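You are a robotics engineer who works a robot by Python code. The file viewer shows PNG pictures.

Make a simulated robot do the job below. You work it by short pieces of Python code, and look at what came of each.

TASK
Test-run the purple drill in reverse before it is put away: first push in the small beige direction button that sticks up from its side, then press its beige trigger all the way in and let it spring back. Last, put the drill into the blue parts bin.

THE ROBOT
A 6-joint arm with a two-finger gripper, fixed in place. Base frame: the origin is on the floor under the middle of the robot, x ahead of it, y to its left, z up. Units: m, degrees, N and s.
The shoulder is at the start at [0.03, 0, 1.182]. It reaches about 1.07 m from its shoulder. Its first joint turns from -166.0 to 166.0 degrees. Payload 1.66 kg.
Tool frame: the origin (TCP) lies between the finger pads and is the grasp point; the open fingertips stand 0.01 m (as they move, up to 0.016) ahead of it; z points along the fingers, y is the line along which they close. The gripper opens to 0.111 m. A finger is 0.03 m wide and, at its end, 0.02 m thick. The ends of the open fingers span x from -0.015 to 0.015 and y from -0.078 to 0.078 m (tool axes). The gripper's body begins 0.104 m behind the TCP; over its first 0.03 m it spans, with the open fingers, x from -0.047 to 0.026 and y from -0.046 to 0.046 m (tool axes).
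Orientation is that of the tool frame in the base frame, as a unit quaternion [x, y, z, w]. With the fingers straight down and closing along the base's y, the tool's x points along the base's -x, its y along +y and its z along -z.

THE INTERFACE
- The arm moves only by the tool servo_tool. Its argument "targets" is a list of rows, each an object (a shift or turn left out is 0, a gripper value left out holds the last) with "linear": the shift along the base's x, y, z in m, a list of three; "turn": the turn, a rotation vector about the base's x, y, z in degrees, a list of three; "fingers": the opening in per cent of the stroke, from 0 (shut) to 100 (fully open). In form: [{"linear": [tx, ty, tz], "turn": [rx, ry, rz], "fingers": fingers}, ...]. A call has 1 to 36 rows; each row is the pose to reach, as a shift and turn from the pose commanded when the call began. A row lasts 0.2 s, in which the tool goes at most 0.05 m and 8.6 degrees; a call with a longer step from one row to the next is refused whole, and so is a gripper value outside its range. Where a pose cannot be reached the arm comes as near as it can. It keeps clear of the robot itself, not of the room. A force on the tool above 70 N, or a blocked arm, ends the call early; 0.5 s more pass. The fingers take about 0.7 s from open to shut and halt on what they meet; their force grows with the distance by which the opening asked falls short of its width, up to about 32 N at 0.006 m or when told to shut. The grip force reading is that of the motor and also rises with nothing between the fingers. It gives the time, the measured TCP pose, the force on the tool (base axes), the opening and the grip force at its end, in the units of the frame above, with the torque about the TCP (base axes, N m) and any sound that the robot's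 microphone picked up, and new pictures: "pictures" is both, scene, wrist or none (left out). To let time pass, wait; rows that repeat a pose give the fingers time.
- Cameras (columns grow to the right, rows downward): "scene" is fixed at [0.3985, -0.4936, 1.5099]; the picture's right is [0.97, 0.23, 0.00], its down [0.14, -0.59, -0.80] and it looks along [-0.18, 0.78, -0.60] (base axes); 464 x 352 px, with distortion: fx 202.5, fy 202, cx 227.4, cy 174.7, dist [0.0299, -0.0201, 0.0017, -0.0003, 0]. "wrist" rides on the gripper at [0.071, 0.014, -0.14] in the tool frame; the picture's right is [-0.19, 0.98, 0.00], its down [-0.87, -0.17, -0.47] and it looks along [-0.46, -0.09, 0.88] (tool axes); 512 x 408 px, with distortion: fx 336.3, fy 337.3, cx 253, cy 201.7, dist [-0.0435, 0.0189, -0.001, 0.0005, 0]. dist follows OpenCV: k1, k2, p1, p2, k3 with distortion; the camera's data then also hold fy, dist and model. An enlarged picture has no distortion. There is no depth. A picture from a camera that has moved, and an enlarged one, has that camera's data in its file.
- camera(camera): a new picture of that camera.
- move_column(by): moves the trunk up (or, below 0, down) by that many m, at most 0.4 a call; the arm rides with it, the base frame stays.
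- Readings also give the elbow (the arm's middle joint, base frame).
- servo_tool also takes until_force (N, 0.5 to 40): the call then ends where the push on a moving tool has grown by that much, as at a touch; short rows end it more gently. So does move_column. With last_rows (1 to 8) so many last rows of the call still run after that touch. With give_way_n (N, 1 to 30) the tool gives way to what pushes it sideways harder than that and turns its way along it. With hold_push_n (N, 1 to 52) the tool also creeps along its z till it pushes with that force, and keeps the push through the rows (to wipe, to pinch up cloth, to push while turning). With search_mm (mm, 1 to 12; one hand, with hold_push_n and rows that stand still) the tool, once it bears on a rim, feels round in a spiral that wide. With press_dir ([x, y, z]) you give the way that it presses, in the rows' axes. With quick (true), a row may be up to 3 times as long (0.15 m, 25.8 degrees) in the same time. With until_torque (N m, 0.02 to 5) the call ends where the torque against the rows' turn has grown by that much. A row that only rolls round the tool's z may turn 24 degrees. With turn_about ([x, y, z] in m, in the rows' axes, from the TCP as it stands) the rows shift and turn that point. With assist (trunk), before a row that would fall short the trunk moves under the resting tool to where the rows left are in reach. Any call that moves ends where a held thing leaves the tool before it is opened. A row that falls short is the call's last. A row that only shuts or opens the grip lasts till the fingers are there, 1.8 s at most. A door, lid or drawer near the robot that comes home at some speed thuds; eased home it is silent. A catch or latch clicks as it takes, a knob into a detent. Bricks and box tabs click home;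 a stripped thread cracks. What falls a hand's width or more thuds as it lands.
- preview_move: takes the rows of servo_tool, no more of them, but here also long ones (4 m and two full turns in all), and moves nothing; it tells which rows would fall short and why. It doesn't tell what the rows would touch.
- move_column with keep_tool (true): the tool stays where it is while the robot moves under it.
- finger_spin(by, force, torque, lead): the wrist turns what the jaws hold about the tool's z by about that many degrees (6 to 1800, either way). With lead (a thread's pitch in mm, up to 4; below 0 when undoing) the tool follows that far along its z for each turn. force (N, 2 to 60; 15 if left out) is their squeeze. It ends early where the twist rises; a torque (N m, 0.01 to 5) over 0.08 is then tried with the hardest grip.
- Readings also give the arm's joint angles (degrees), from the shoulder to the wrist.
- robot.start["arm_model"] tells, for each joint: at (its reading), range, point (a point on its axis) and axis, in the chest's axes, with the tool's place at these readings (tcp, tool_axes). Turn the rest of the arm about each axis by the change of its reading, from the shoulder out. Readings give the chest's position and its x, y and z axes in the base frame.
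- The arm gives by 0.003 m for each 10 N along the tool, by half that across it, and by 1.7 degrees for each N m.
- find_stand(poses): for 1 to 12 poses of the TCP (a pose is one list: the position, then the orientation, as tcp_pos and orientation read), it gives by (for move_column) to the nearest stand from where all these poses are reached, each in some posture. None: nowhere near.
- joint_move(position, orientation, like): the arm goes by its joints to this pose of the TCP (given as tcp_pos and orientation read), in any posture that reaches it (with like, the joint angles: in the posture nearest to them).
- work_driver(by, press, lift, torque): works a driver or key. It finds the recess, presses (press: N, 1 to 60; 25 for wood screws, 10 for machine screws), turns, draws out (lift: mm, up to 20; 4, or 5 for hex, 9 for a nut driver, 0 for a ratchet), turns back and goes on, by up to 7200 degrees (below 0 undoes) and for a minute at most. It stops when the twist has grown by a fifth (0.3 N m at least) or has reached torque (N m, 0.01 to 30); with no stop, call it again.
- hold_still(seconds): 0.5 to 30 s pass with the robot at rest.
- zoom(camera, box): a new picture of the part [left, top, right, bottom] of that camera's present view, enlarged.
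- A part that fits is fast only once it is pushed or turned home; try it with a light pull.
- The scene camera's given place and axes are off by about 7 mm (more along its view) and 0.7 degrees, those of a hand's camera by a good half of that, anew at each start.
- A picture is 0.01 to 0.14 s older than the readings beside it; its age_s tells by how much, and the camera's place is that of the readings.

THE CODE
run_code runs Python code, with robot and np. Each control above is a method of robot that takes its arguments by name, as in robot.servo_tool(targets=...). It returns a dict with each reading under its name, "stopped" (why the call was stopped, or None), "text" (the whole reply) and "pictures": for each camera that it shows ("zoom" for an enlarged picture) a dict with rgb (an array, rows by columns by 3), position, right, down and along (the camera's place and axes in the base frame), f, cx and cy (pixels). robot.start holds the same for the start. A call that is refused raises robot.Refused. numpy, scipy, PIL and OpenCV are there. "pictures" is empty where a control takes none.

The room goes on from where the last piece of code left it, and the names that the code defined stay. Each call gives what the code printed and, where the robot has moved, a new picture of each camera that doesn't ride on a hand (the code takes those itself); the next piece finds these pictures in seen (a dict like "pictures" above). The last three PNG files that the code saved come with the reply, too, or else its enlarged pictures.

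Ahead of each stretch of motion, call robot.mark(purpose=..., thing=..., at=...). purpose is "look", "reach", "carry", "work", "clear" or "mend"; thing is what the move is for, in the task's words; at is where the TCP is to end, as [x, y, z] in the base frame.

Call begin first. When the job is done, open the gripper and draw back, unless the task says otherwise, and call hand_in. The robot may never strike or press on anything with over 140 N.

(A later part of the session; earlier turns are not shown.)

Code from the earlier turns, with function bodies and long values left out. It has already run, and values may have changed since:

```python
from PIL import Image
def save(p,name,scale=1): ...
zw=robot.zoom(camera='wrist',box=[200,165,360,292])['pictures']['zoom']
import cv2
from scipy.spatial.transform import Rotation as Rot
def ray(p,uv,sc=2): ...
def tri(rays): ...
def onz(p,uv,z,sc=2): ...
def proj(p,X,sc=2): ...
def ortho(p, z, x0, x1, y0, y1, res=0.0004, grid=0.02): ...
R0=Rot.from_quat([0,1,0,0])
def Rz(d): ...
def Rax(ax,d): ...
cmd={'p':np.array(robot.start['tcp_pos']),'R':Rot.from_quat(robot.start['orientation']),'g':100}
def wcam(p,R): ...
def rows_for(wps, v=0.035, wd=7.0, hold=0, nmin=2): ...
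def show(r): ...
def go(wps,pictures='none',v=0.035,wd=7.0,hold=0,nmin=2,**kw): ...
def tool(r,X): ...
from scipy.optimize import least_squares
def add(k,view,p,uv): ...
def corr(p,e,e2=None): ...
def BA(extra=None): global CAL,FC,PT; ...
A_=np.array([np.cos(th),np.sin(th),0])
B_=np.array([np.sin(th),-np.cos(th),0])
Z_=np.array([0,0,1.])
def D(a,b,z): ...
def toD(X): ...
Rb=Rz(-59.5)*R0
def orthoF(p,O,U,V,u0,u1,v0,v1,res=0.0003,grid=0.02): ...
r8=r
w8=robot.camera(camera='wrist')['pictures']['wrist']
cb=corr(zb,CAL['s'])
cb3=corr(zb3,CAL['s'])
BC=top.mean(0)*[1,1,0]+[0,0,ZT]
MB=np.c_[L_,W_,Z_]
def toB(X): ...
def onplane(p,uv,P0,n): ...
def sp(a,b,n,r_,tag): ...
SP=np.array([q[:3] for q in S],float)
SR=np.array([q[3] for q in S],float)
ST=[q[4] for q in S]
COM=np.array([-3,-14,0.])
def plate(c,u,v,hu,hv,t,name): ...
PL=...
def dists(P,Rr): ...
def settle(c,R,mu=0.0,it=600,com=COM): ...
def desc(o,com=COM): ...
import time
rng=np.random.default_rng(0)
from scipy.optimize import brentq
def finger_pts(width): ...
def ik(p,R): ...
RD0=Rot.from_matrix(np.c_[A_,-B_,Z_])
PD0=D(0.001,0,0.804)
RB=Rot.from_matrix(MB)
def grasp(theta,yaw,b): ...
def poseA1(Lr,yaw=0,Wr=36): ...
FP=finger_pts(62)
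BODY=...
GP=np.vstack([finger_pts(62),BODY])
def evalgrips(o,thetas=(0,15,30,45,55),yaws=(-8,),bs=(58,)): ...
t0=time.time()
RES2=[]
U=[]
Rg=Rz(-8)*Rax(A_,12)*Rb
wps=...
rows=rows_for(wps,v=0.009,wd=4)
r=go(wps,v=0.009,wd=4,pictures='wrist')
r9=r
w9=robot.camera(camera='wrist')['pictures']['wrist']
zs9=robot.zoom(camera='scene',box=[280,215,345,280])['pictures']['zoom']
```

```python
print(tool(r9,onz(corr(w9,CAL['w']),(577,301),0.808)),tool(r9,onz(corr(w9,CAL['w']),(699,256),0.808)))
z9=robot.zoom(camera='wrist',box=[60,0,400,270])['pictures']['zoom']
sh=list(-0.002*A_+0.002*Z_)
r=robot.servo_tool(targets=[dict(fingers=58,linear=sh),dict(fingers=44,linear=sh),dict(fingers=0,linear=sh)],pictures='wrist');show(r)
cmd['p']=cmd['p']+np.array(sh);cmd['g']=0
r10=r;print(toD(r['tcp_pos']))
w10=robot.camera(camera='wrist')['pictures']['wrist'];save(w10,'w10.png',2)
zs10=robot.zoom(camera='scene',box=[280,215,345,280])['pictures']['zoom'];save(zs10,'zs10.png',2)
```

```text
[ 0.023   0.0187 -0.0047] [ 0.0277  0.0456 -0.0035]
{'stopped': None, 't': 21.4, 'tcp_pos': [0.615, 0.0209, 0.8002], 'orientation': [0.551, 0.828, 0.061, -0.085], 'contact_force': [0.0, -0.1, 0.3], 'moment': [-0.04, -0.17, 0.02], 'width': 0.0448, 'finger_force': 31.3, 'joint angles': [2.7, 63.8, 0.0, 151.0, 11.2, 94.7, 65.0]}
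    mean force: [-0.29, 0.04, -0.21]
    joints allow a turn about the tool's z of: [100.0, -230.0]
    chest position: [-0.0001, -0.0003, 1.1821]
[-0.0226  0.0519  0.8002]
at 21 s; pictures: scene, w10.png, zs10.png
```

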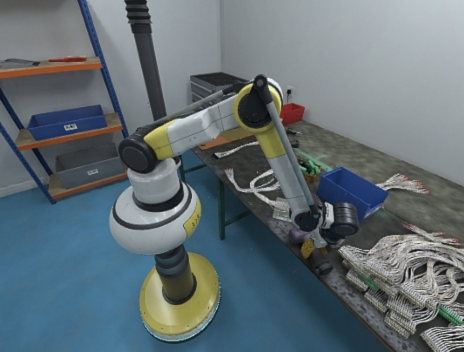

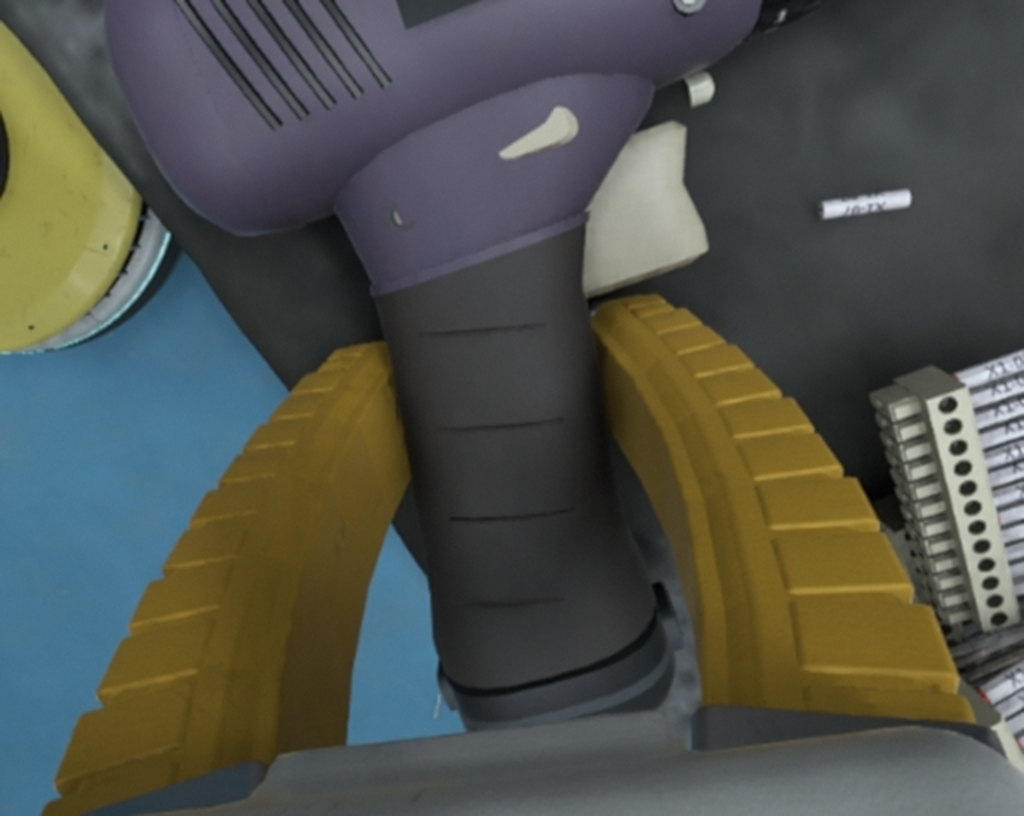

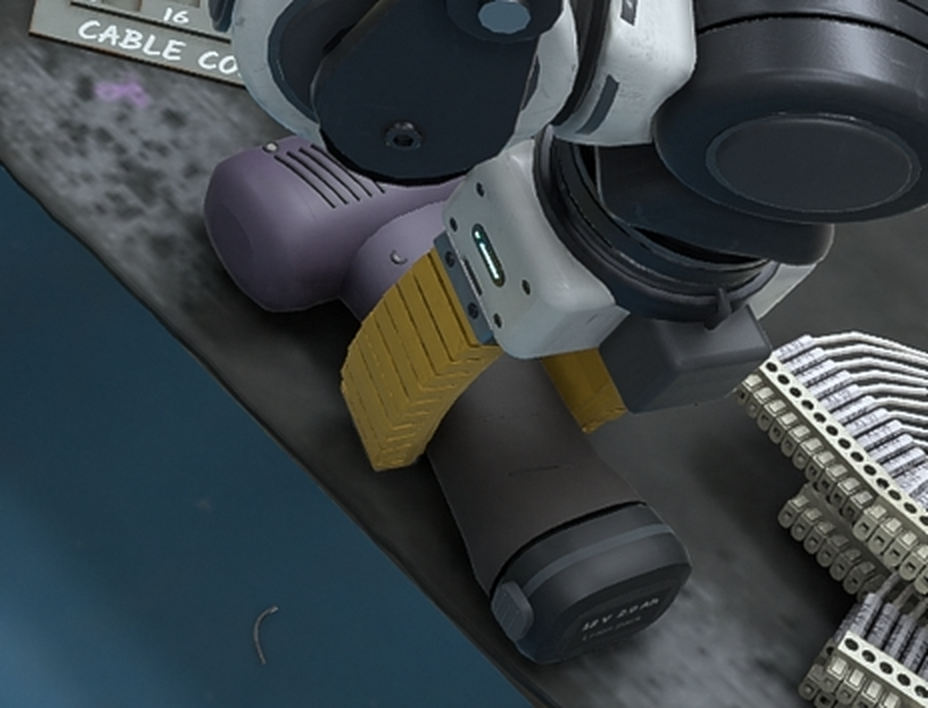

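```python
robot.mark(purpose='carry',thing='purple drill',at=list(BC+MB@np.array([0.05,0.035,0.10])))
r=go([(D(-0.0235,0.048,0.835),Rax(A_,-10)*Rg,0),(D(-0.018,0.042,0.872),Rax(A_,-25)*Rg,0)],v=0.012,wd=4,pictures='wrist')
r11=r;print(toD(r['tcp_pos']))
w11=robot.camera(camera='wrist')['pictures']['wrist'];save(w11,'w11.png',2)
zs11=robot.zoom(camera='scene',box=[270,195,365,280])['pictures']['zoom'];save(zs11,'zs11.png',2)
```

```text
{'stopped': None, 't': 23.5, 'tcp_pos': [0.6161, 0.0335, 0.8713], 'orientation': [0.546, 0.83, -0.036, 0.112], 'contact_force': [-0.4, 0.0, -11.2], 'moment': [-0.41, 0.14, 0.0], 'width': 0.0442, 'finger_force': 28.9, 'joint angles': [-8.0, 50.9, 0.0, 151.7, -11.7, 83.1, 75.4]}
    joints allow a turn about the tool's z of: [90.0, -240.0]
    chest position: [0.0006, 0.0001, 1.1811]
[-0.0152  0.0416  0.8713]
at 24 s; pictures: scene, w11.png, zs11.png
```

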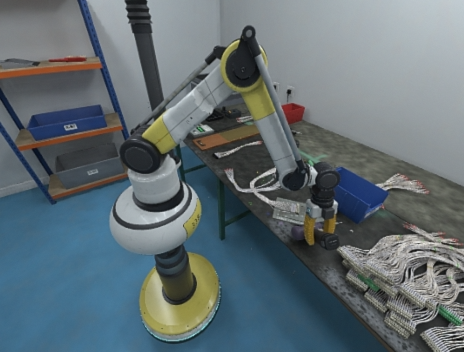

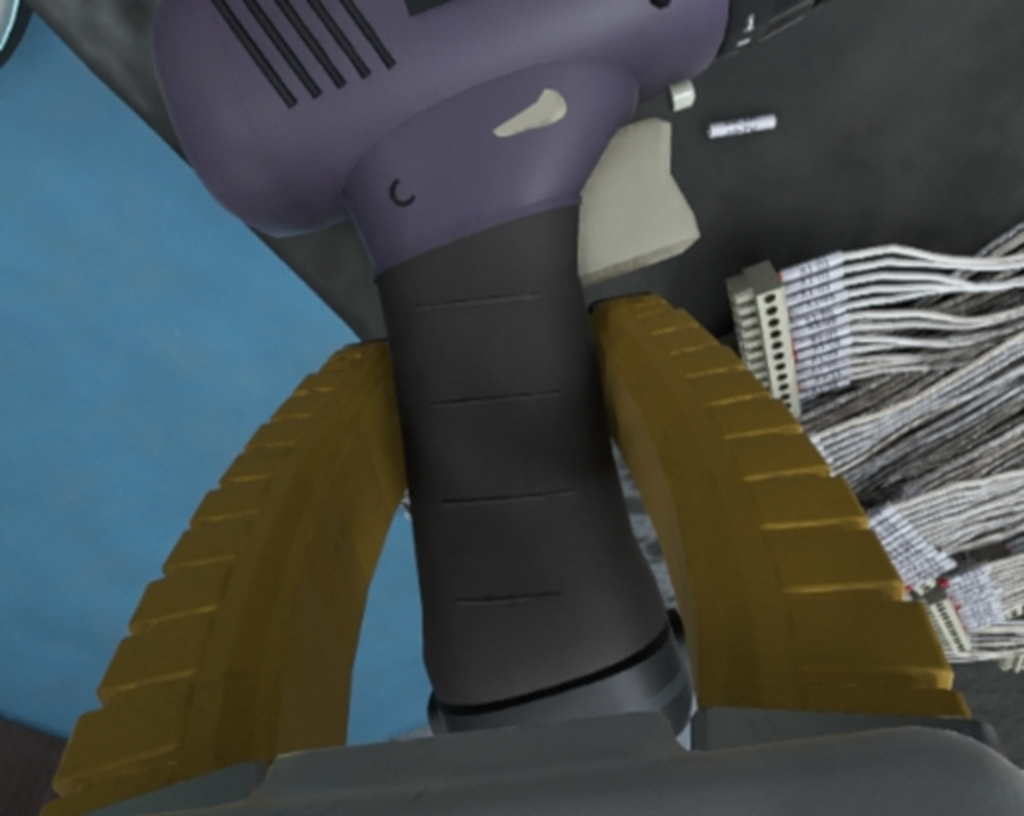

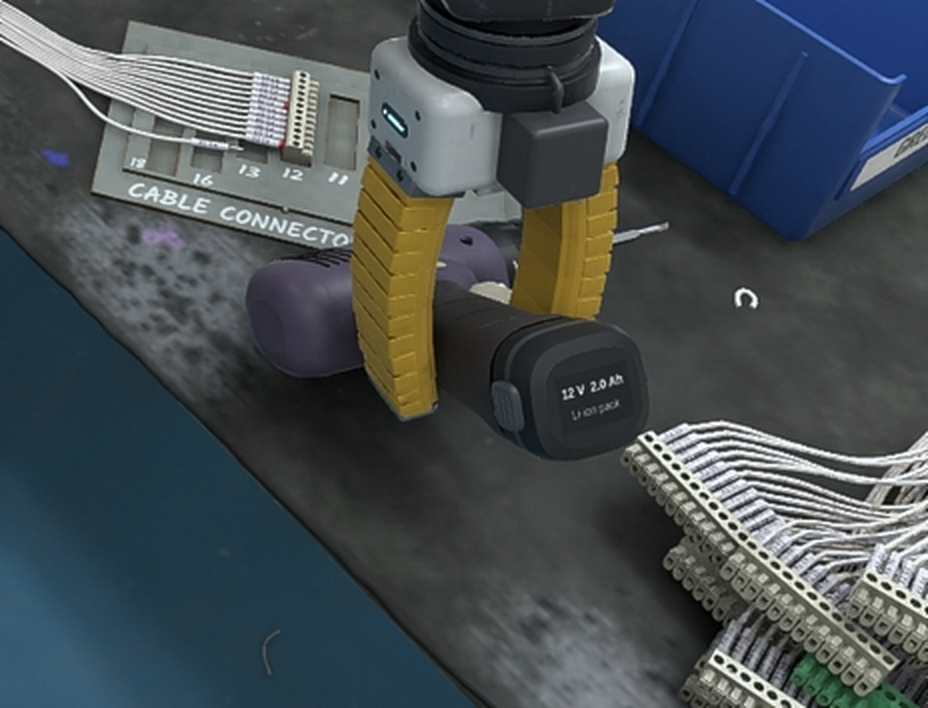

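```python
def toM(X,P0=PD0): return RD0.inv().apply(np.array(X)-P0)*1000
MP={k:toM(PT[k],D(0,0,0.804)) for k in ('A','B','C','D','tip','trig','L0','L1','L2','L3')}
c8=corr(w8,CAL['w']);c10=corr(w10,CAL['w'])
W8={'l1a':(405,478),'l1b':(521,480),'l2a':(412,550),'l2b':(527,553),'l3a':(418,619),'l3b':(526,620),'v1':(286,308),'v5':(399,287),'sl':(501,347),'D':(397,380),'L3':(423,246),'trig':(680,411)}
W10={'l1a':(420,333),'l1b':(544,325),'l2a':(436,427),'l2b':(564,419),'l3a':(452,519),'l3b':(574,510),'v1':(278,127),'v5':(387,84),'sl':(501,155),'D':(403,215),'L3':(407,28),'trig':(708,250)}
ZW={'l1a':(395,401),'l1b':(434,465),'l2a':(333,433),'l2b':(376,500),'l3a':(271,464),'l3b':(314,531),'v1':(498,307),'v5':(547,355)}
c0=corr(zw,CAL['w0']);c0['position']=c0['position']+0.001*A_
for k in W8:
    rs=[ray(c8,W8[k]),ray(c10,W10[k])]+([ray(c0,ZW[k])] if k in ZW else [])
    X,e=tri(rs);print(k,toM(X).round(1),np.round(e,4),MP.get(k))
    if k not in MP: MP[k]=toM(X)
def fitpose(obs,P0,R0_):
    def res(x):
        R=Rot.from_rotvec(x[3:])*R0_
        return np.concatenate([(proj(p,P0+x[:3]+R.apply(MP[k]/1000))-uv)/(p['f']*2*0.001/np.linalg.norm(P0-p['position'])) for p,k,uv in obs]+[x[:3]/.03,x[3:]/.5])
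    so=least_squares(res,np.zeros(6));print('rms mm',np.sqrt((so.fun**2).mean()).round(2))
    return P0+so.x[:3],Rot.from_rotvec(so.x[3:])*R0_
def inhand(r,P,R):
    return R.inv().apply(np.array(r['tcp_pos'])-P)*1000,R.inv()*Rot.from_quat(r['orientation'])
P10,R10=fitpose([(c10,k,uv) for k,uv in W10.items()]+[(corr(zs10,CAL['s']),'A',(273,147)),(corr(zs10,CAL['s']),'D',(399,257))],PD0,RD0)
g10=inhand(r10,P10,R10);print(g10[0],toM(P10),np.degrees((RD0.inv()*R10).as_rotvec()))
W11={'l1a':(416,305),'l1b':(539,296),'l2a':(431,403),'l2b':(559,392),'l3a':(443,501),'l3b':(573,491),'v1':(294,105),'v5':(392,66),'sl':(495,133),'D':(403,192),'L3':(411,16),'trig':(700,236)}
c11=corr(w11,CAL['w']);cs11=corr(zs11,CAL['s'])
P11,R11=fitpose([(c11,k,uv) for k,uv in W11.items()]+[(cs11,'C',(467,239)),(cs11,'tip',(668,226))],PD0+[0,0,.04],RD0)
g11=inhand(r11,P11,R11);print(g11[0],np.degrees((g11[1]*g10[1].inv()).as_rotvec()),np.degrees((RD0.inv()*R11).as_rotvec()))
print('lowest',((R11.apply(SP)[:,2]-SR)/1000+P11[2]).min())
Fv=np.array(r11['contact_force']);Mv=np.array(r11['moment']);rc=np.cross(Fv,Mv)/(Fv@Fv)
o=R11.inv().apply(r11['tcp_pos']+rc-P11);d=R11.inv().apply(Z_);print('COM',(o-d*o[2]/d[2])*1000)
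def overlay(p,P,R,name,sc=2,binc=True):
    im=cv2.resize(p['rgb'].astype(np.uint8),None,fx=sc,fy=sc,interpolation=cv2.INTER_CUBIC);m=np.zeros(im.shape[:2],np.uint8)
    for q,rr in zip(R.apply(SP/1000)+P,SR):
        d=q-p['position'];d/=np.linalg.norm(d);u=np.cross(d,[.1,.2,.97]);u/=np.linalg.norm(u);v=np.cross(d,u)
        pts=np.array([proj(p,q+rr/1000*(np.cos(t)*u+np.sin(t)*v),sc) for t in np.linspace(0,6.28,20)])
        cv2.fillPoly(m,[pts.round().astype(np.int32)],255)
    cs,_=cv2.findContours(m,cv2.RETR_LIST,cv2.CHAIN_APPROX_NONE);cv2.drawContours(im,cs,-1,(0,255,0),1)
    if binc:
        for hl,hw,h in ((117.5,73.5,125),(111,66.5,3)):
            C=[np.array(c) for c in ((hl,hw,h),(hl,-hw,h),(-hl,-hw,h),(-hl,hw,h))]
            for i in range(4):
                for t in np.linspace(0,1,40):
                    X=BC+MB@(C[i]*t+C[i-1]*(1-t))/1000
                    if (X-p['position'])@p['along']>0.03: cv2.circle(im,tuple(int(x) for x in np.clip(proj(p,X,sc).round(),-9999,9999)),1,(255,80,80),-1)
    Image.fromarray(im).save(name)
overlay(cs11,P11,R11,'ov.png')
```

```text
l1a [-32.9 -28.9  16.9] [0.0005 0.0006 0.0001] None
l1b [ -8.3 -35.3  15.6] [0.0006 0.0006 0.0001] None
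l2a [-36.5 -48.9  17. ] [0.0004 0.0004 0.0002] None
l2b [-10.4 -55.6  16.3] [0.0007 0.0007 0.0001] None
l3a [-40.4 -69.6  17.8] [0.0004 0.0005 0.0004] None
l3b [-14.3 -76.1  17.1] [0.0005 0.0006 0.0002] None
v1 [-42.1  15.3  25.4] [0.0004 0.0002 0.0002] None
v5 [-21.2  15.4  25.3] [0.0005 0.0005 0.    ] None
sl [-6.2 -1.7 19.4] [0.0006 0.0006] None
D [-28.1  -5.8  16.9] [0.0008 0.0008] [-28.5574  -6.1061  17.7936]
L3 [-14.8  22.1  27.4] [0.0007 0.0007] [-14.8706  21.7819  28.082 ]
trig [ 30.3 -33.2   1.6] [0.0006 0.0006] [ 28.9355 -32.8119   4.6466]
rms mm 0.27
[-24.5136 -51.7746  -3.92  ] [ 0.8695 -0.1286  0.0446] [-0.499  -0.8789 -0.0081]
rms mm 0.5
[-24.3904 -53.4229  -2.6004] [13.392  -3.3068 -1.1225] [-39.1108   2.7135   0.6305]
lowest 0.7921538495408559
COM [  5.6366 -22.8957   0.    ]
at 24 s; pictures: ov.png
```

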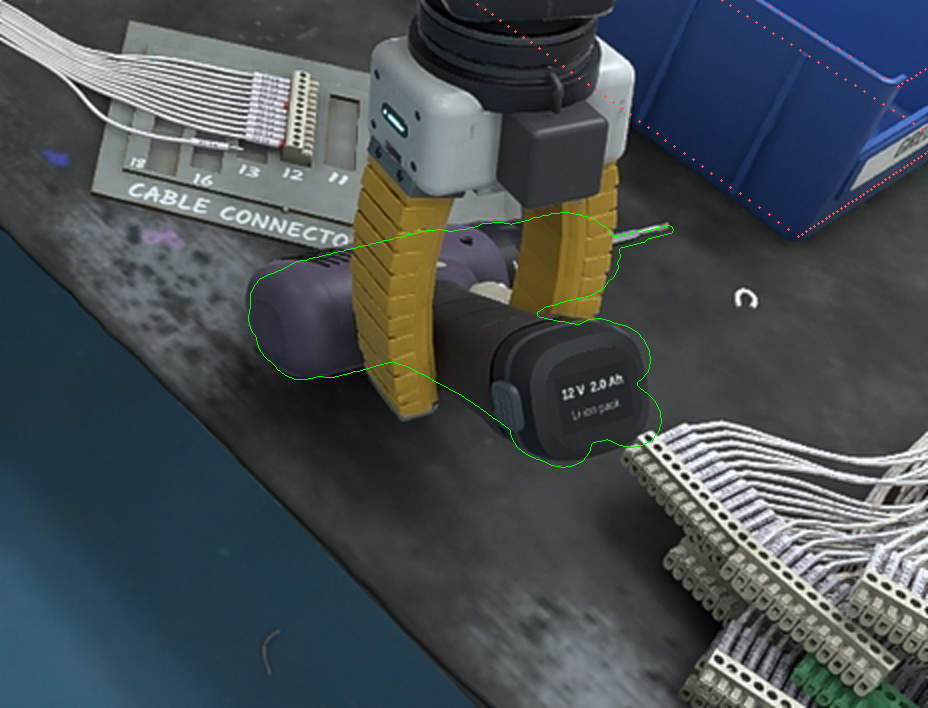

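```python
COM2=np.array([5,-22,0.]);G=g11
CR=np.array([-48,28,0.])
def dpose(Cr,yaw,pitch,roll):
    R=Rz(180-yaw)*Rot.from_euler('y',pitch,degrees=True)*Rot.from_euler('x',-roll,degrees=True)
    return np.array(Cr,float)-R.apply(CR),R      # bin frame, mm
def tcp_of(P,R,G): return BC+MB@(P+R.apply(G[0]))/1000,RB*R*G[1]
def drill_of(p,Rt,G):
    R=RB.inv()*Rt*G[1].inv();return toB(p)*1000-R.apply(G[0]),R
CAMP=np.array([(x,y,z_) for x in (55,75,100) for y in (-12,14,40) for z_ in (-132,-170)],float)
def clear(p,Rt,G,wd=45,lim=12):
    P,R=drill_of(p,Rt,G);Q=R.apply(SP)+P;o={}
    for (d,n,q),pl in zip(dists(Q,SR),PL):
        for j in np.argsort(d):
            if d[j]<lim: o.setdefault(ST[j]+'-'+pl[6],round(float(d[j]),1))
    for nm,pts in (('FING',finger_pts(wd)),('HAND',np.vstack([BODY,CAMP]))):
        for (d,n,q),pl in zip(dists(toB(Rt.apply(pts/1000)+p)*1000,0),PL):
            if d.min()<lim+(20 if nm=='HAND' else 0): o[nm+'-'+pl[6]]=round(float(d.min()),1)
    return o
for args in [((88,-30,205),26,18,64),((88,-30,150),26,18,64),((84,-33,105),26,16,62),((80,-35,65),26,10,60),((80,-36,35),26,4,59),((80,-36,33),26,3.5,54),((80,-36,33),26,3.5,51)]:
    P,R=dpose(*args);p,Rt=tcp_of(P,R,G)
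    print(args,p,'tip',(P+R.apply(MP['tip'])).round(),{k:float(v) for k,v in ik(p,Rt).items()});print('     ',clear(p,Rt,G))
for mu in (0,0.15,0.4,0.8):
    P,R=dpose((80,-36,34),26,3.5,56);print(mu,desc(settle(P+R.apply(COM2),R,mu=mu,it=300,com=COM2),COM2))
```

```text
((88, -30, 205), 26, 18, 64) [0.8591 0.3193 1.0442] tip [-94.  56. 140.] {'rad': 0.7391, 'z': 1.237, 'J1': -25.1, 'J4': -17.9, 'J5': 53.9, 'J6': 13.7}
      {}
((88, -30, 150), 26, 18, 64) [0.8591 0.3193 0.9892] tip [-94.  56.  85.] {'rad': 0.7391, 'z': 1.182, 'J1': -25.1, 'J4': -17.9, 'J5': 53.9, 'J6': 13.7}
      {'bit-far': 9.7}
((84, -33, 105), 26, 16, 62) [0.8573 0.3184 0.9444] tip [-100.   54.   47.] {'rad': 0.7432, 'z': 1.143, 'J1': -24.6, 'J4': -15.4, 'J5': 55.5, 'J6': 13.2}
      {'rear-near': 7.1, 'body-near': 10.6, 'bit-far': 10.5, 'rear-retnear': 11.7}
((80, -35, 65), 26, 10, 60) [0.8574 0.3141 0.9071] tip [-108.   55.   28.] {'rad': 0.7465, 'z': 1.113, 'J1': -22.7, 'J4': -8.1, 'J5': 56.5, 'J6': 11.2}
      {'rear-near': 3.8, 'body-near': 7.4, 'bit-far': 9.8, 'bit-back': 3.8, 'rear-front': 3.7, 'body-front': 8.2}
((80, -36, 35), 26, 4, 59) [0.8599 0.3071 0.8796] tip [-111.   55.   20.] {'rad': 0.7481, 'z': 1.089, 'J1': -20.5, 'J4': -0.6, 'J5': 56.8, 'J6': 8.6}
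      {'speed-floor': -1.4, 'body-floor': -0.6, 'ring-floor': 0.5, 'chuck-floor': 0.7, 'bodyfront-floor': 0.7, 'chuckend-floor': 4.1, 'rear-floor': 6.5, 'rear-near': 1.8, 'body-near': 5.4, 'bit-far': 9.3, 'bit-back': 1.2, 'rear-front': 3.1, 'body-front': 7.2, 'FING-front': 10.5}
((80, -36, 33), 26, 3.5, 54) [0.8657 0.308  0.8738] tip [-111.   55.   20.] {'rad': 0.7725, 'z': 1.094, 'J1': -20.2, 'J4': 0.1, 'J5': 61.8, 'J6': 8.7}
      {'body-floor': -2.0, 'speed-floor': -1.5, 'bodyfront-floor': -0.7, 'ring-floor': -0.6, 'chuck-floor': -0.0, 'chuckend-floor': 3.4, 'rear-floor': 4.3, 'rear-near': 1.6, 'body-near': 5.4, 'handle-far': 5.6, 'batt-far': 6.8, 'bit-far': 9.3, 'bit-back': 1.1, 'rear-front': 3.0, 'body-front': 7.2, 'handle-retfar': 7.2, 'batt-retfar': 9.8, 'FING-far': 10.3, 'FING-front': 6.2}
((80, -36, 33), 26, 3.5, 51) [0.8689 0.3089 0.8711] tip [-111.   55.   20.] {'rad': 0.7874, 'z': 1.097, 'J1': -20.2, 'J4': 0.2, 'J5': 64.8, 'J6': 8.9}
      {'body-floor': -2.0, 'bodyfront-floor': -0.8, 'speed-floor': -0.6, 'ring-floor': -0.6, 'chuck-floor': -0.0, 'chuckend-floor': 3.3, 'rear-floor': 4.2, 'rear-near': 1.5, 'body-near': 5.4, 'handle-far': -1.0, 'batt-far': 1.4, 'bit-far': 9.3, 'bit-back': 1.1, 'rear-front': 2.9, 'body-front': 7.2, 'handle-retfar': 0.3, 'batt-retfar': 3.8, 'FING-far': 7.4, 'FING-front': 4.4}
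0 com [43. 16. 69.] nose [-0.87  0.49 -0.  ] handle [0.31 0.55 0.78] lo [-112.  -67.    3.] hi [138.  85. 171.] it 64 ['bit-back', 'bit-far', 'body-floor', 'handle-retfar', 'rear-near']
0.15 com [45. 14. 70.] nose [-0.9   0.44 -0.01] handle [0.27 0.57 0.78] lo [-112.  -67.    3.] hi [137.  85. 172.] it 54 ['body-floor', 'handle-retfar', 'rear-near', 'speed-floor']
0.4 com [47. 17. 70.] nose [-0.9   0.44 -0.02] handle [0.25 0.56 0.79] lo [-109.  -64.    3.] hi [137.  88. 175.] it 19 ['body-floor', 'handle-retfar']
0.8 com [47. 17. 70.] nose [-0.9   0.43 -0.02] handle [0.25 0.56 0.79] lo [-109.  -64.    3.] hi [137.  88. 175.] it 19 ['body-floor', 'handle-retfar']
at 24 s; pictures: none, as the robot has not moved
```

```python
pp,Rp=tcp_of(*dpose((88,-28,208),26,16,64),G)
dR=(Rp*cmd['R'].inv()).as_rotvec()
def mid(f,extra): 
    R=Rot.from_rotvec(dR*f)*cmd['R'];nose=(R*G[1].inv()).apply([1,0,0]);return Rax(nose,-extra)*R
wps=[(np.array([0.628,0.055,0.965]),mid(0.10,14),0),(np.array([0.71,0.15,1.05]),mid(0.5,10),0),(pp,Rp,0)]
rows=rows_for(wps,v=0.022,wd=4.5);print(len(rows))
for q in rows:
    p=cmd['p']+q['linear'];R=Rot.from_rotvec(np.radians(q['turn']))*cmd['R']
    P,Rd=drill_of(p,R,G);Q=Rd.apply(SP)+P
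    print(p,'low',round((Q[:,2]-SR).min()),'tip',(P+Rd.apply(MP['tip'])).round(),'handle z',round(-Rd.as_matrix()[2,1],2),clear(p,R,G,lim=30),[float(v) for v in ik(p,R).values()])
print(robot.preview_move(targets=rows)['text'])
```

```text
25
[0.6141 0.0327 0.8802] low 21 tip [  84. -156.   43.] handle z 0.65 {} [0.5514, 1.122, -8.7, -13.1, 82.9, 76.3]
[0.615  0.035  0.8963] low 34 tip [  84. -154.   56.] handle z 0.69 {} [0.5465, 1.134, -10.2, -16.2, 81.8, 77.1]
[0.6176 0.0394 0.9182] low 52 tip [  81. -151.   73.] handle z 0.74 {} [0.5413, 1.149, -12.2, -20.4, 80.5, 78.0]
[0.6212 0.0448 0.9383] low 68 tip [  78. -146.   89.] handle z 0.79 {} [0.5377, 1.163, -14.0, -24.0, 79.2, 78.3]
[0.6254 0.0511 0.9561] low 83 tip [  72. -140.  105.] handle z 0.82 {} [0.5351, 1.175, -15.5, -26.6, 77.9, 78.0]
[0.6302 0.0582 0.9713] low 97 tip [  64. -133.  119.] handle z 0.83 {} [0.5332, 1.186, -16.4, -27.9, 76.4, 76.9]
[0.6371 0.0672 0.9866] low 110 tip [  53. -124.  134.] handle z 0.85 {} [0.5332, 1.198, -17.2, -28.7, 74.6, 75.0]
[0.6463 0.0781 1.0017] low 124 tip [  40. -114.  148.] handle z 0.86 {} [0.5351, 1.21, -18.0, -29.1, 72.5, 72.4]
[0.657  0.0905 1.0161] low 137 tip [  27. -102.  161.] handle z 0.87 {} [0.5389, 1.222, -18.7, -29.2, 70.3, 69.2]
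[0.669  0.104  1.0288] low 149 tip [ 12. -90. 172.] handle z 0.88 {} [0.5445, 1.232, -19.2, -29.0, 68.1, 65.6]
[0.6816 0.1181 1.0392] low 158 tip [ -2. -79. 180.] handle z 0.88 {} [0.5518, 1.24, -19.7, -28.4, 66.1, 61.6]
[0.6945 0.1325 1.0465] low 165 tip [-15. -68. 184.] handle z 0.89 {} [0.5605, 1.246, -20.2, -27.7, 64.2, 57.7]
[0.707  0.1466 1.0499] low 167 tip [-26. -58. 184.] handle z 0.89 {} [0.5705, 1.248, -20.6, -27.0, 62.7, 53.8]
[0.7192 0.1604 1.05  ] low 167 tip [-36. -48. 181.] handle z 0.89 {} [0.5813, 1.247, -21.0, -26.3, 61.4, 50.3]
[0.7316 0.1746 1.05  ] low 165 tip [-46. -39. 178.] handle z 0.89 {} [0.593, 1.246, -21.4, -25.6, 60.3, 46.7]
[0.7445 0.1891 1.05  ] low 162 tip [-54. -29. 175.] handle z 0.89 {} [0.6055, 1.245, -21.8, -24.7, 59.2, 43.0]
[0.7577 0.2039 1.0499] low 160 tip [-62. -19. 171.] handle z 0.89 {} [0.6189, 1.244, -22.2, -23.8, 58.1, 39.4]
[0.7713 0.2191 1.0499] low 158 tip [-69.  -9. 168.] handle z 0.89 {} [0.6333, 1.244, -22.5, -22.8, 57.2, 35.6]
[0.7853 0.2347 1.0498] low 156 tip [-75.   1. 165.] handle z 0.89 {} [0.6485, 1.243, -22.8, -21.7, 56.3, 31.9]
[0.7996 0.2506 1.0497] low 154 tip [-81.  12. 162.] handle z 0.89 {} [0.6647, 1.243, -23.2, -20.5, 55.6, 28.1]
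[0.8142 0.2668 1.0495] low 152 tip [-85.  23. 159.] handle z 0.88 {} [0.6818, 1.243, -23.5, -19.3, 54.9, 24.4]
[0.8293 0.2834 1.0493] low 150 tip [-90.  34. 156.] handle z 0.88 {} [0.6999, 1.242, -23.8, -18.1, 54.3, 20.6]
[0.8446 0.3004 1.0491] low 148 tip [-93.  46. 153.] handle z 0.87 {} [0.7189, 1.242, -24.1, -16.8, 53.9, 16.9]
[0.8556 0.3125 1.0489] low 147 tip [-95.  55. 151.] handle z 0.87 {'bit-far': 28.4} [0.7327, 1.242, -24.3, -16.0, 53.6, 14.3]
[0.8612 0.3185 1.0487] low 146 tip [-96.  59. 150.] handle z 0.86 {'bit-far': 25.5} [0.7398, 1.242, -24.4, -15.5, 53.5, 13.0]
every row is in reach
at 24 s; pictures: scene
```

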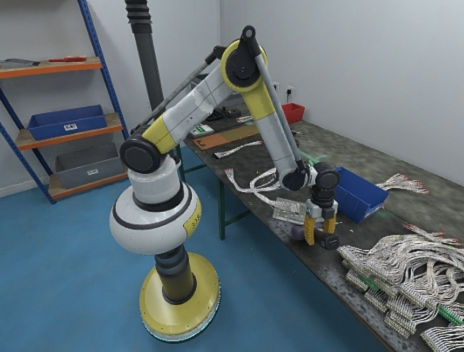

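```python
r=go(wps,v=0.022,wd=4.5,pictures='wrist')
r12=r
w12=robot.camera(camera='wrist')['pictures']['wrist']
zs12=robot.zoom(camera='scene',box=[305,110,425,230])['pictures']['zoom']
def world_drill(r,G):
    R=Rot.from_quat(r['orientation'])*G[1].inv();return np.array(r['tcp_pos'])-R.apply(G[0]/1000),R
P12,R12=world_drill(r12,G)
overlay(corr(w12,CAL['w']),P12,R12,'w12.png');overlay(corr(zs12,CAL['s']),P12,R12,'zs12.png')
```

```text
{'stopped': None, 't': 29.6, 'tcp_pos': [0.8613, 0.3186, 1.0482], 'orientation': [-0.137, 0.932, -0.018, 0.334], 'contact_force': [0.1, 0.0, -8.4], 'moment': [-0.03, -0.23, 0.0], 'width': 0.0437, 'finger_force': 29.0, 'joint angles': [-24.3, 58.7, 0.0, 112.9, -14.9, 53.3, 12.6]}
    joints allow a turn about the tool's z of: [160.0, -180.0]
    chest position: [0.0006, 0.0002, 1.1812]
at 30 s; pictures: scene, w12.png, zs12.png
```

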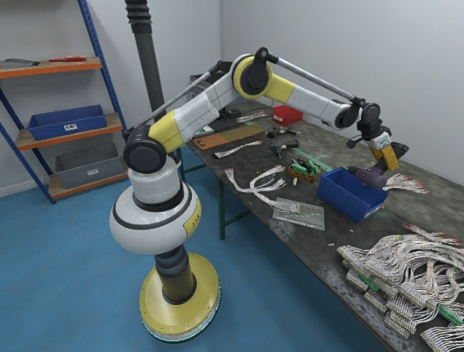

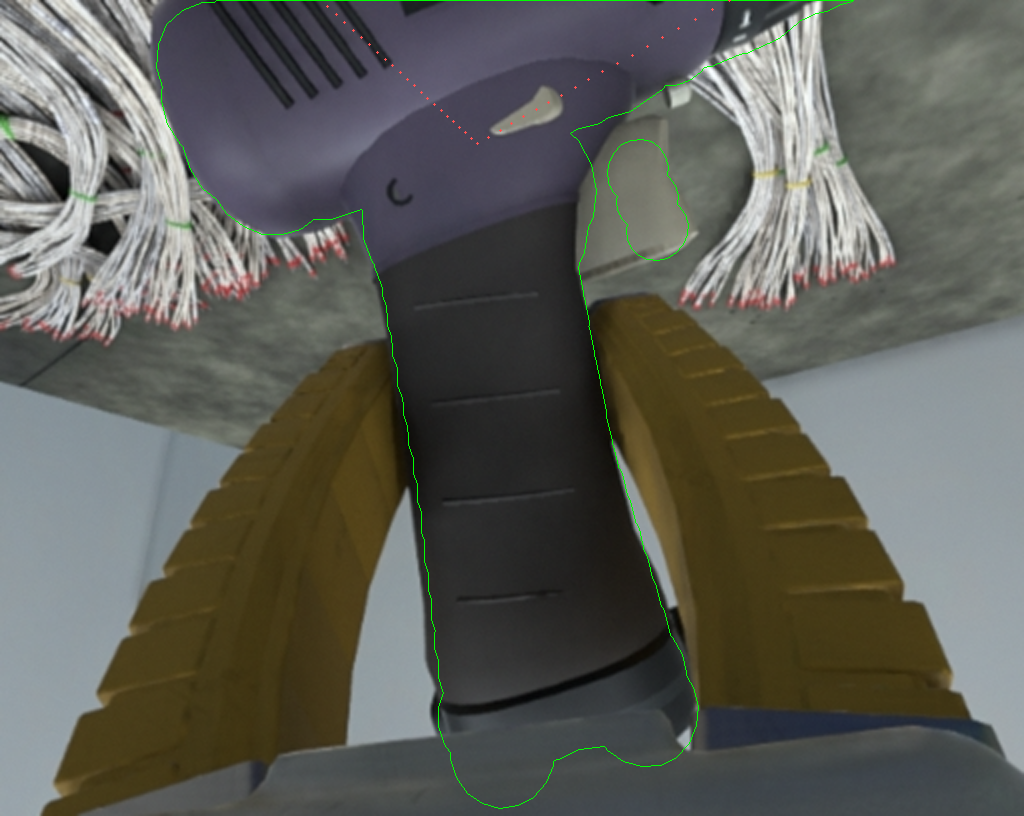

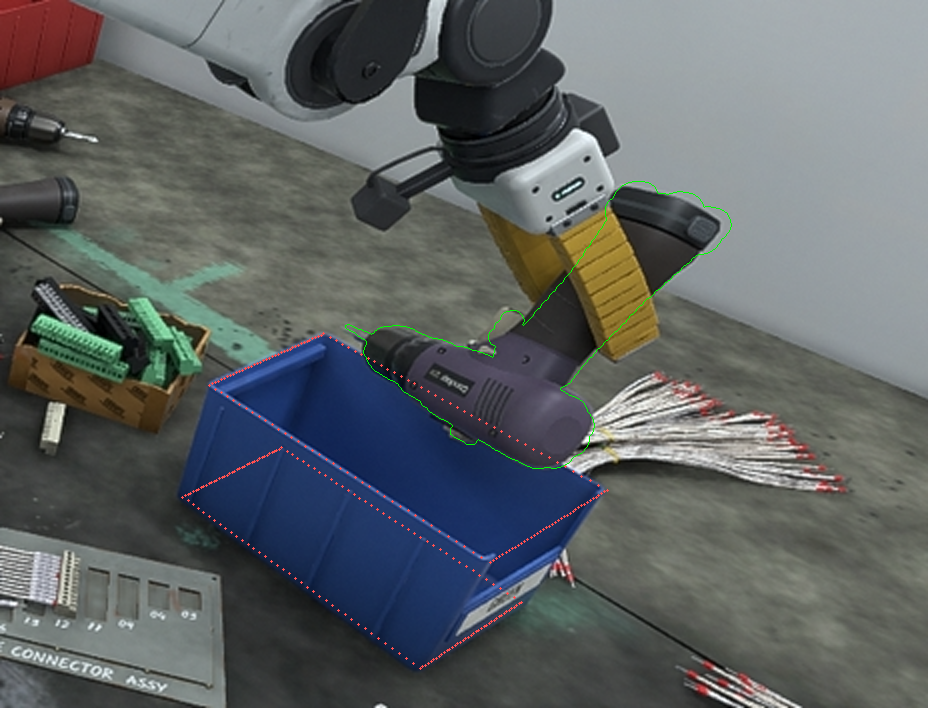

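```python
c12=corr(w12,CAL['w'])
for a,b in [((766,174),(821,302)),((798,184),(812,271))]: print(tri([ray(c12,a),ray(cb,b)]))
wps=[(*tcp_of(*dpose(*a),G),0) for a in [((90,-30,165),26,16.5,64),((84,-31,106),26,15,62)]]
for q in rows_for(wps,v=0.012,wd=3):
    print(clear(cmd['p']+q['linear'],Rot.from_rotvec(np.radians(q['turn']))*cmd['R'],G))
r=go(wps,v=0.012,wd=3,pictures='wrist')
r13=r
w13=robot.camera(camera='wrist')['pictures']['wrist']
zs13=robot.zoom(camera='scene',box=[308,145,412,228])['pictures']['zoom']
P13,R13=world_drill(r13,G)
overlay(corr(w13,CAL['w']),P13,R13,'w13.png');overlay(corr(zs13,CAL['s']),P13,R13,'zs13.png')
```

```text
(array([1.055 , 0.5176, 0.7917]), [np.float64(0.0004893460533826942), np.float64(0.0004893460533824584)])
(array([1.0569, 0.541 , 0.7961]), [np.float64(0.0006434397385298218), np.float64(0.0006434397385295611)])
{}
{}
{'bit-far': 9.8}
{'bit-far': 9.7, 'bit-ledge': 9.5}
{'bit-far': 9.6}
{'bit-far': 9.3}
{'bit-far': 9.2}
{'rear-near': 10.4, 'bit-far': 9.0, 'rear-retnear': 11.3}
{'rear-near': 9.6, 'bit-far': 8.7, 'rear-retnear': 12.0}
{'rear-near': 9.3, 'bit-far': 8.4}
{'rear-near': 9.1, 'bit-far': 8.2}
{'stopped': None, 't': 32.4, 'tcp_pos': [0.8591, 0.3188, 0.9446], 'orientation': [-0.134, 0.939, -0.012, 0.317], 'contact_force': [0.7, -0.8, -9.1], 'moment': [-0.04, -0.24, -0.01], 'width': 0.0437, 'finger_force': 28.9, 'joint angles': [-24.1, 67.9, 0.0, 120.8, -13.5, 55.1, 12.3]}
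    joints allow a turn about the tool's z of: [160.0, -180.0]
    chest position: [0.0006, 0.0003, 1.1812]
at 32 s; pictures: scene, w13.png, zs13.png
```

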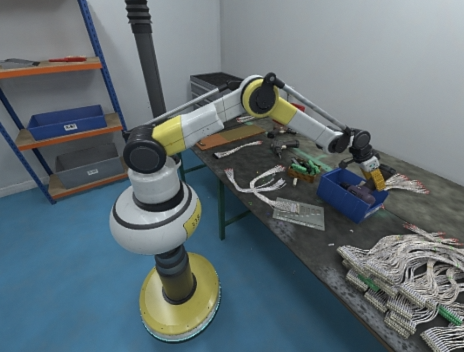

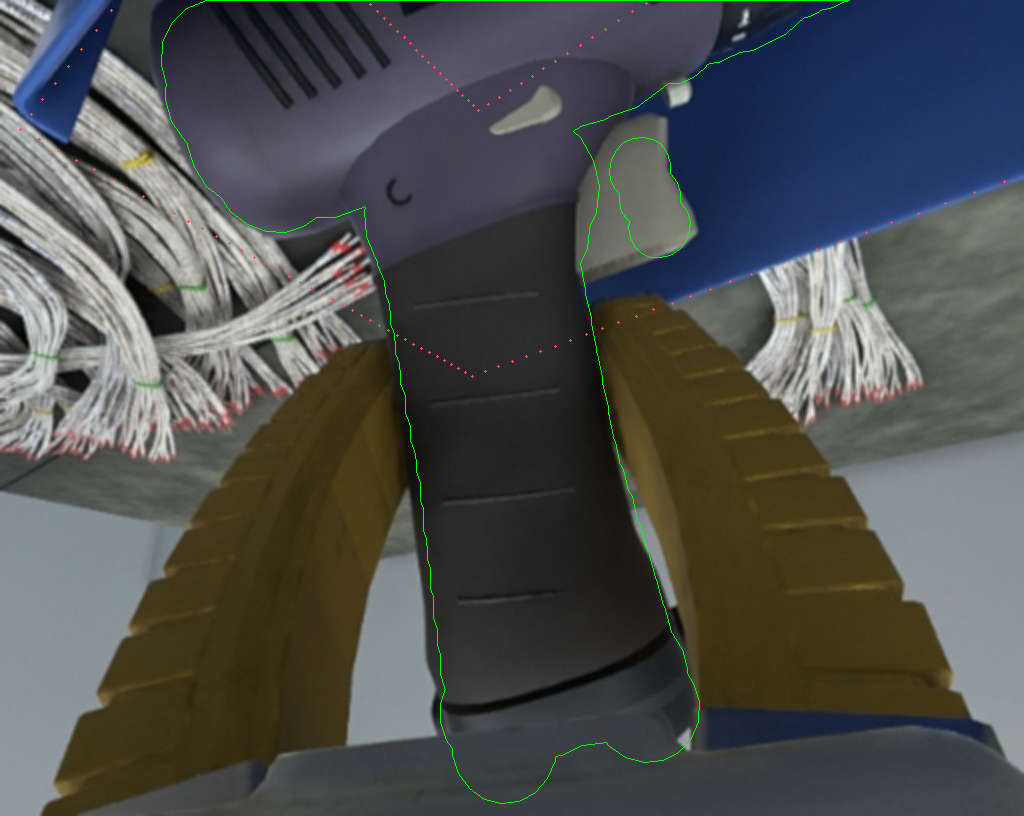

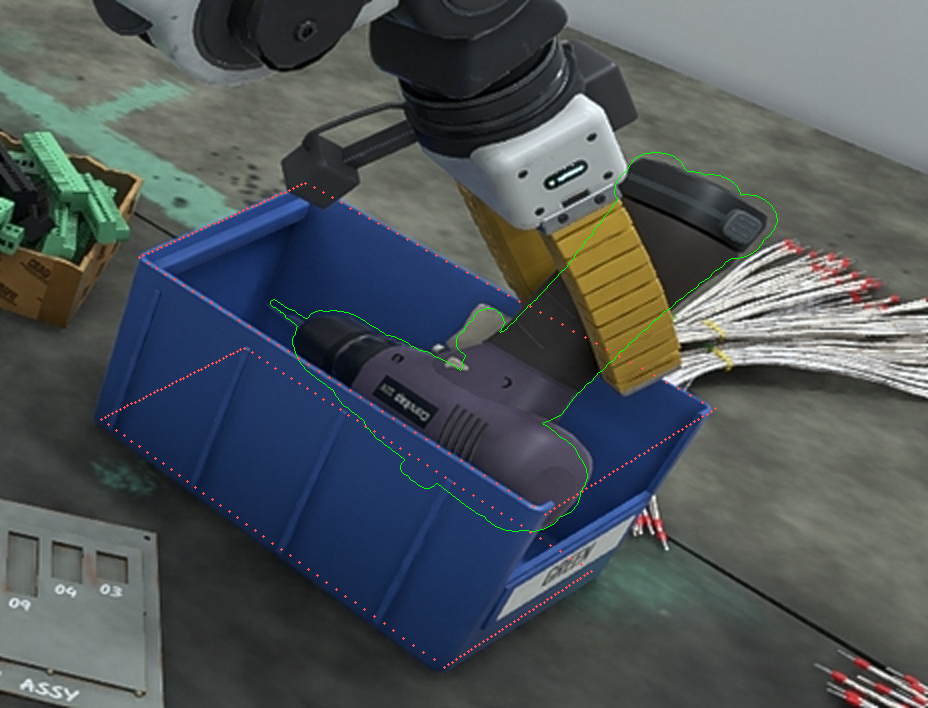

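```python
c13=corr(w13,CAL['w']);cs13=corr(zs13,CAL['s'])
W13={'l1a':(415,308),'l1b':(538,294),'l2a':(431,404),'l2b':(559,391),'l3a':(443,501),'l3b':(574,490),'v1':(290,106),'v5':(388,66),'sl':(491,131),'D':(400,191),'L3':(406,16),'trig':(697,232)}
P13f,R13f=fitpose([(c13,k,uv) for k,uv in W13.items()]+[(cs13,'C',(398,357)),(cs13,'D',(506,382)),(cs13,'tip',(271,301))],P13,R13)
g13=inhand(r13,P13f,R13f);print(g13[0],np.degrees((g13[1]*g11[1].inv()).as_rotvec()))
print('rear centre',toB(P13f+R13f.apply(CR/1000))*1000,'tip',toB(P13f+R13f.apply(MP['tip']/1000))*1000)
print('return corner',[toB(tri([ray(c13,(68,140)),ray(cb3,(459,323))])[0])*1000, tri([ray(c13,(68,140)),ray(cb3,(459,323))])[1]])
print('far rim',[toB(onz(c13,uv,0.903))*1000 for uv in ((700,292),(1015,176))],'near rim',[toB(onz(c13,uv,0.903))*1000 for uv in ((14,97),(60,5))])
overlay(c13,P13f,R13f,'w13.png')
G=g13
wps=[(*tcp_of(*dpose(*a),G),0) for a in [((79,-33,68),26.5,11,59.5),((79,-34.5,44),27,5.5,56.5),((79.5,-35,33),27,2,55),((79.5,-35,27),27,1.5,54.5)]]
rows=rows_for(wps,v=0.004,wd=2)
for q in rows:
    p=cmd['p']+q['linear'];R=Rot.from_rotvec(np.radians(q['turn']))*cmd['R'];print(p[2].round(4),ik(p,R)['rad'],clear(p,R,G,lim=7))
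print(robot.preview_move(targets=rows)['text'])
```

```text
rms mm 0.57
[-23.6474 -52.4308  -5.2065] [ 0.8288 -0.4167 -0.1555]
rear centre [ 84.0613 -31.6342 105.938 ] tip [-101.0832   55.3341   51.7156]
return corner [array([115.4013, -64.6615, 124.1912]), [np.float64(0.0011946923928168134), np.float64(0.001194692392817039)]]
far rim [array([ 30.0711,  73.3724, 125.    ]), array([-47.4033,  73.0955, 125.    ])] near rim [array([109.3488, -77.267 , 125.    ]), array([ 81.2442, -79.498 , 125.    ])]
0.9448 0.7449 {}
0.942 0.7455 {}
0.938 0.7464 {}
0.9341 0.7474 {}
0.9302 0.7484 {'rear-front': 7.0}
0.9263 0.7495 {'rear-near': 6.8, 'rear-front': 5.6}
0.9225 0.7507 {'rear-near': 6.6, 'rear-front': 4.9}
0.9186 0.7519 {'rear-near': 6.4, 'rear-front': 4.1}
0.9148 0.7532 {'rear-near': 6.2, 'bit-back': 6.2, 'rear-front': 3.8}
0.911 0.7546 {'rear-near': 6.0, 'bit-far': 6.8, 'bit-back': 5.3, 'rear-front': 4.2}
0.9073 0.7559 {'rear-near': 5.8, 'bit-far': 6.5, 'bit-back': 4.3, 'rear-front': 4.6}
0.9035 0.7574 {'rear-near': 5.6, 'bit-far': 6.1, 'bit-back': 3.5, 'rear-front': 5.0}
0.8998 0.7591 {'rear-near': 5.2, 'bit-far': 5.8, 'bit-back': 3.0, 'rear-front': 5.1}
0.8961 0.7608 {'rear-near': 4.8, 'bit-far': 5.4, 'bit-back': 2.7, 'rear-front': 5.0}
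0.8924 0.7626 {'rear-near': 4.4, 'bit-far': 5.1, 'bit-back': 2.6, 'rear-front': 4.9}
0.8888 0.7644 {'rear-near': 4.0, 'bit-far': 4.9, 'bit-back': 2.5, 'rear-front': 4.6}
0.8852 0.7663 {'chuck-floor': 6.3, 'rear-near': 3.6, 'bit-far': 4.9, 'bit-back': 2.4, 'rear-front': 4.4}
0.8816 0.7681 {'body-floor': 5.3, 'chuck-floor': 5.4, 'speed-floor': 5.6, 'ring-floor': 5.8, 'bodyfront-floor': 6.2, 'rear-near': 3.2, 'bit-far': 4.9, 'bit-back': 2.2, 'rear-front': 4.2}
0.8781 0.7701 {'speed-floor': 3.2, 'body-floor': 3.3, 'bodyfront-floor': 4.6, 'ring-floor': 4.7, 'chuck-floor': 5.3, 'rear-near': 2.9, 'body-near': 6.7, 'bit-far': 5.0, 'bit-back': 2.2, 'rear-front': 3.8}
0.8746 0.7721 {'speed-floor': 0.7, 'body-floor': 1.1, 'bodyfront-floor': 2.7, 'ring-floor': 3.2, 'chuck-floor': 4.7, 'rear-floor': 5.6, 'rear-near': 2.6, 'body-near': 6.5, 'bit-far': 5.1, 'bit-back': 2.2, 'rear-front': 3.4, 'FING-front': 5.9}
0.8709 0.7738 {'speed-floor': -2.3, 'body-floor': -1.8, 'bodyfront-floor': -0.1, 'ring-floor': 0.6, 'rear-floor': 1.9, 'chuck-floor': 2.4, 'chuckend-floor': 6.2, 'rear-near': 2.5, 'body-near': 6.3, 'bit-far': 5.0, 'bit-back': 2.1, 'rear-front': 3.3, 'handle-retfar': 6.7, 'FING-front': 2.9}
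0.8682 0.7748 {'speed-floor': -4.7, 'body-floor': -4.1, 'bodyfront-floor': -2.4, 'ring-floor': -1.6, 'rear-floor': -0.8, 'chuck-floor': 0.3, 'chuckend-floor': 4.1, 'rear-near': 2.4, 'body-near': 6.3, 'batt-far': 4.9, 'bit-far': 4.9, 'handle-far': 5.4, 'bit-back': 2.0, 'rear-front': 3.2, 'handle-retfar': 4.4, 'FING-front': 0.3}
0.8668 0.7752 {'speed-floor': -5.9, 'body-floor': -5.4, 'bodyfront-floor': -3.7, 'ring-floor': -2.8, 'rear-floor': -2.1, 'chuck-floor': -0.9, 'chuckend-floor': 2.9, 'rear-near': 2.4, 'body-near': 6.2, 'batt-far': 3.5, 'handle-far': 4.5, 'bit-far': 4.9, 'bit-back': 2.0, 'rear-front': 3.1, 'handle-retfar': 3.2, 'batt-retfar': 6.7, 'FING-front': -0.4}
every row is in reach
at 32 s; pictures: scene, w13.png
```

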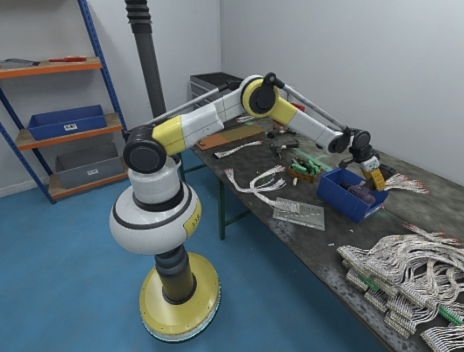

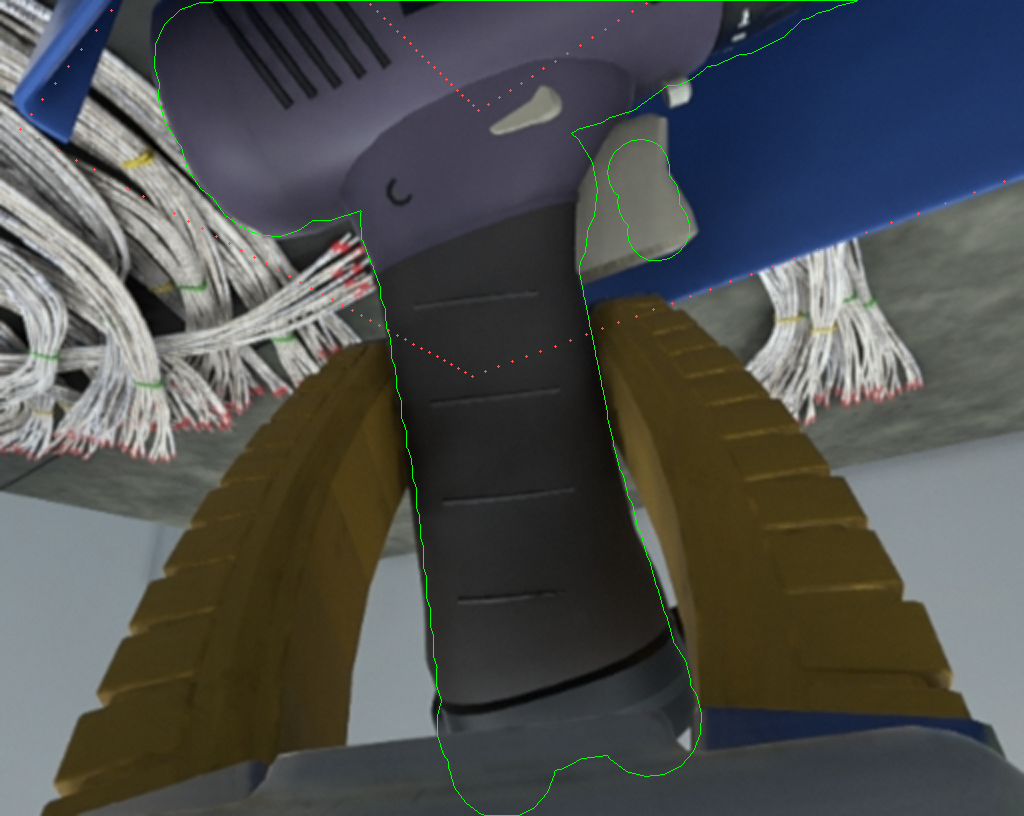

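```python
wps=[(*tcp_of(*dpose(*a),G),0) for a in [((79,-33,68),26.5,11,59.5),((79,-34.5,44),27,5.5,56.5),((79.5,-35,33),27,2,55),((79.5,-35,28),27,1.5,54.5)]]
robot.mark(purpose='carry',thing='purple drill into the blue parts bin',at=list(wps[2][0]))
r=go(wps,v=0.004,wd=2,pictures='wrist',until_force=7)
r14=r
w14=robot.camera(camera='wrist')['pictures']['wrist']
zs14=robot.zoom(camera='scene',box=[308,145,412,228])['pictures']['zoom']
P14,R14=world_drill(r14,G)
print('rear centre',toB(P14+R14.apply(CR/1000))*1000,clear(np.array(r['tcp_pos']),Rot.from_quat(r['orientation']),G))
overlay(corr(w14,CAL['w']),P14,R14,'w14.png');overlay(corr(zs14,CAL['s']),P14,R14,'zs14.png')
```

```text
{'stopped': "stopped in row 21: the force on the tool changed by as much as was asked; the commanded pose now lies on the row's line, as far along as the tool got", 't': 37.1, 'tcp_pos': [0.8672, 0.3094, 0.8783], 'orientation': [-0.091, 0.965, 0.072, 0.236], 'contact_force': [0.4, -0.3, -6.8], 'moment': [-0.08, -0.24, 0.02], 'width': 0.0441, 'finger_force': 28.3, 'joint angles': [-20.0, 78.2, 0.0, 117.5, 1.2, 61.4, 9.0]}
    joints allow a turn about the tool's z of: [160.0, -180.0]
    chest position: [0.0007, 0.0001, 1.1811]
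    stopped in row 21: the force on the tool changed by as much as was asked; the commanded pose now lies on the row's line, as far along as the tool got
rear centre [ 78.9977 -34.1788  38.5034] {'speed-floor': 4.4, 'body-floor': 4.7, 'bodyfront-floor': 6.1, 'ring-floor': 6.6, 'chuck-floor': 7.7, 'rear-floor': 9.6, 'chuckend-floor': 11.3, 'rear-near': 3.6, 'body-near': 7.4, 'bit-far': 5.6, 'handle-far': 10.7, 'bit-back': 1.2, 'rear-front': 4.1, 'body-front': 8.4, 'FING-far': 8.2, 'FING-front': 8.2}
at 37 s; pictures: scene, w14.png, zs14.png
```

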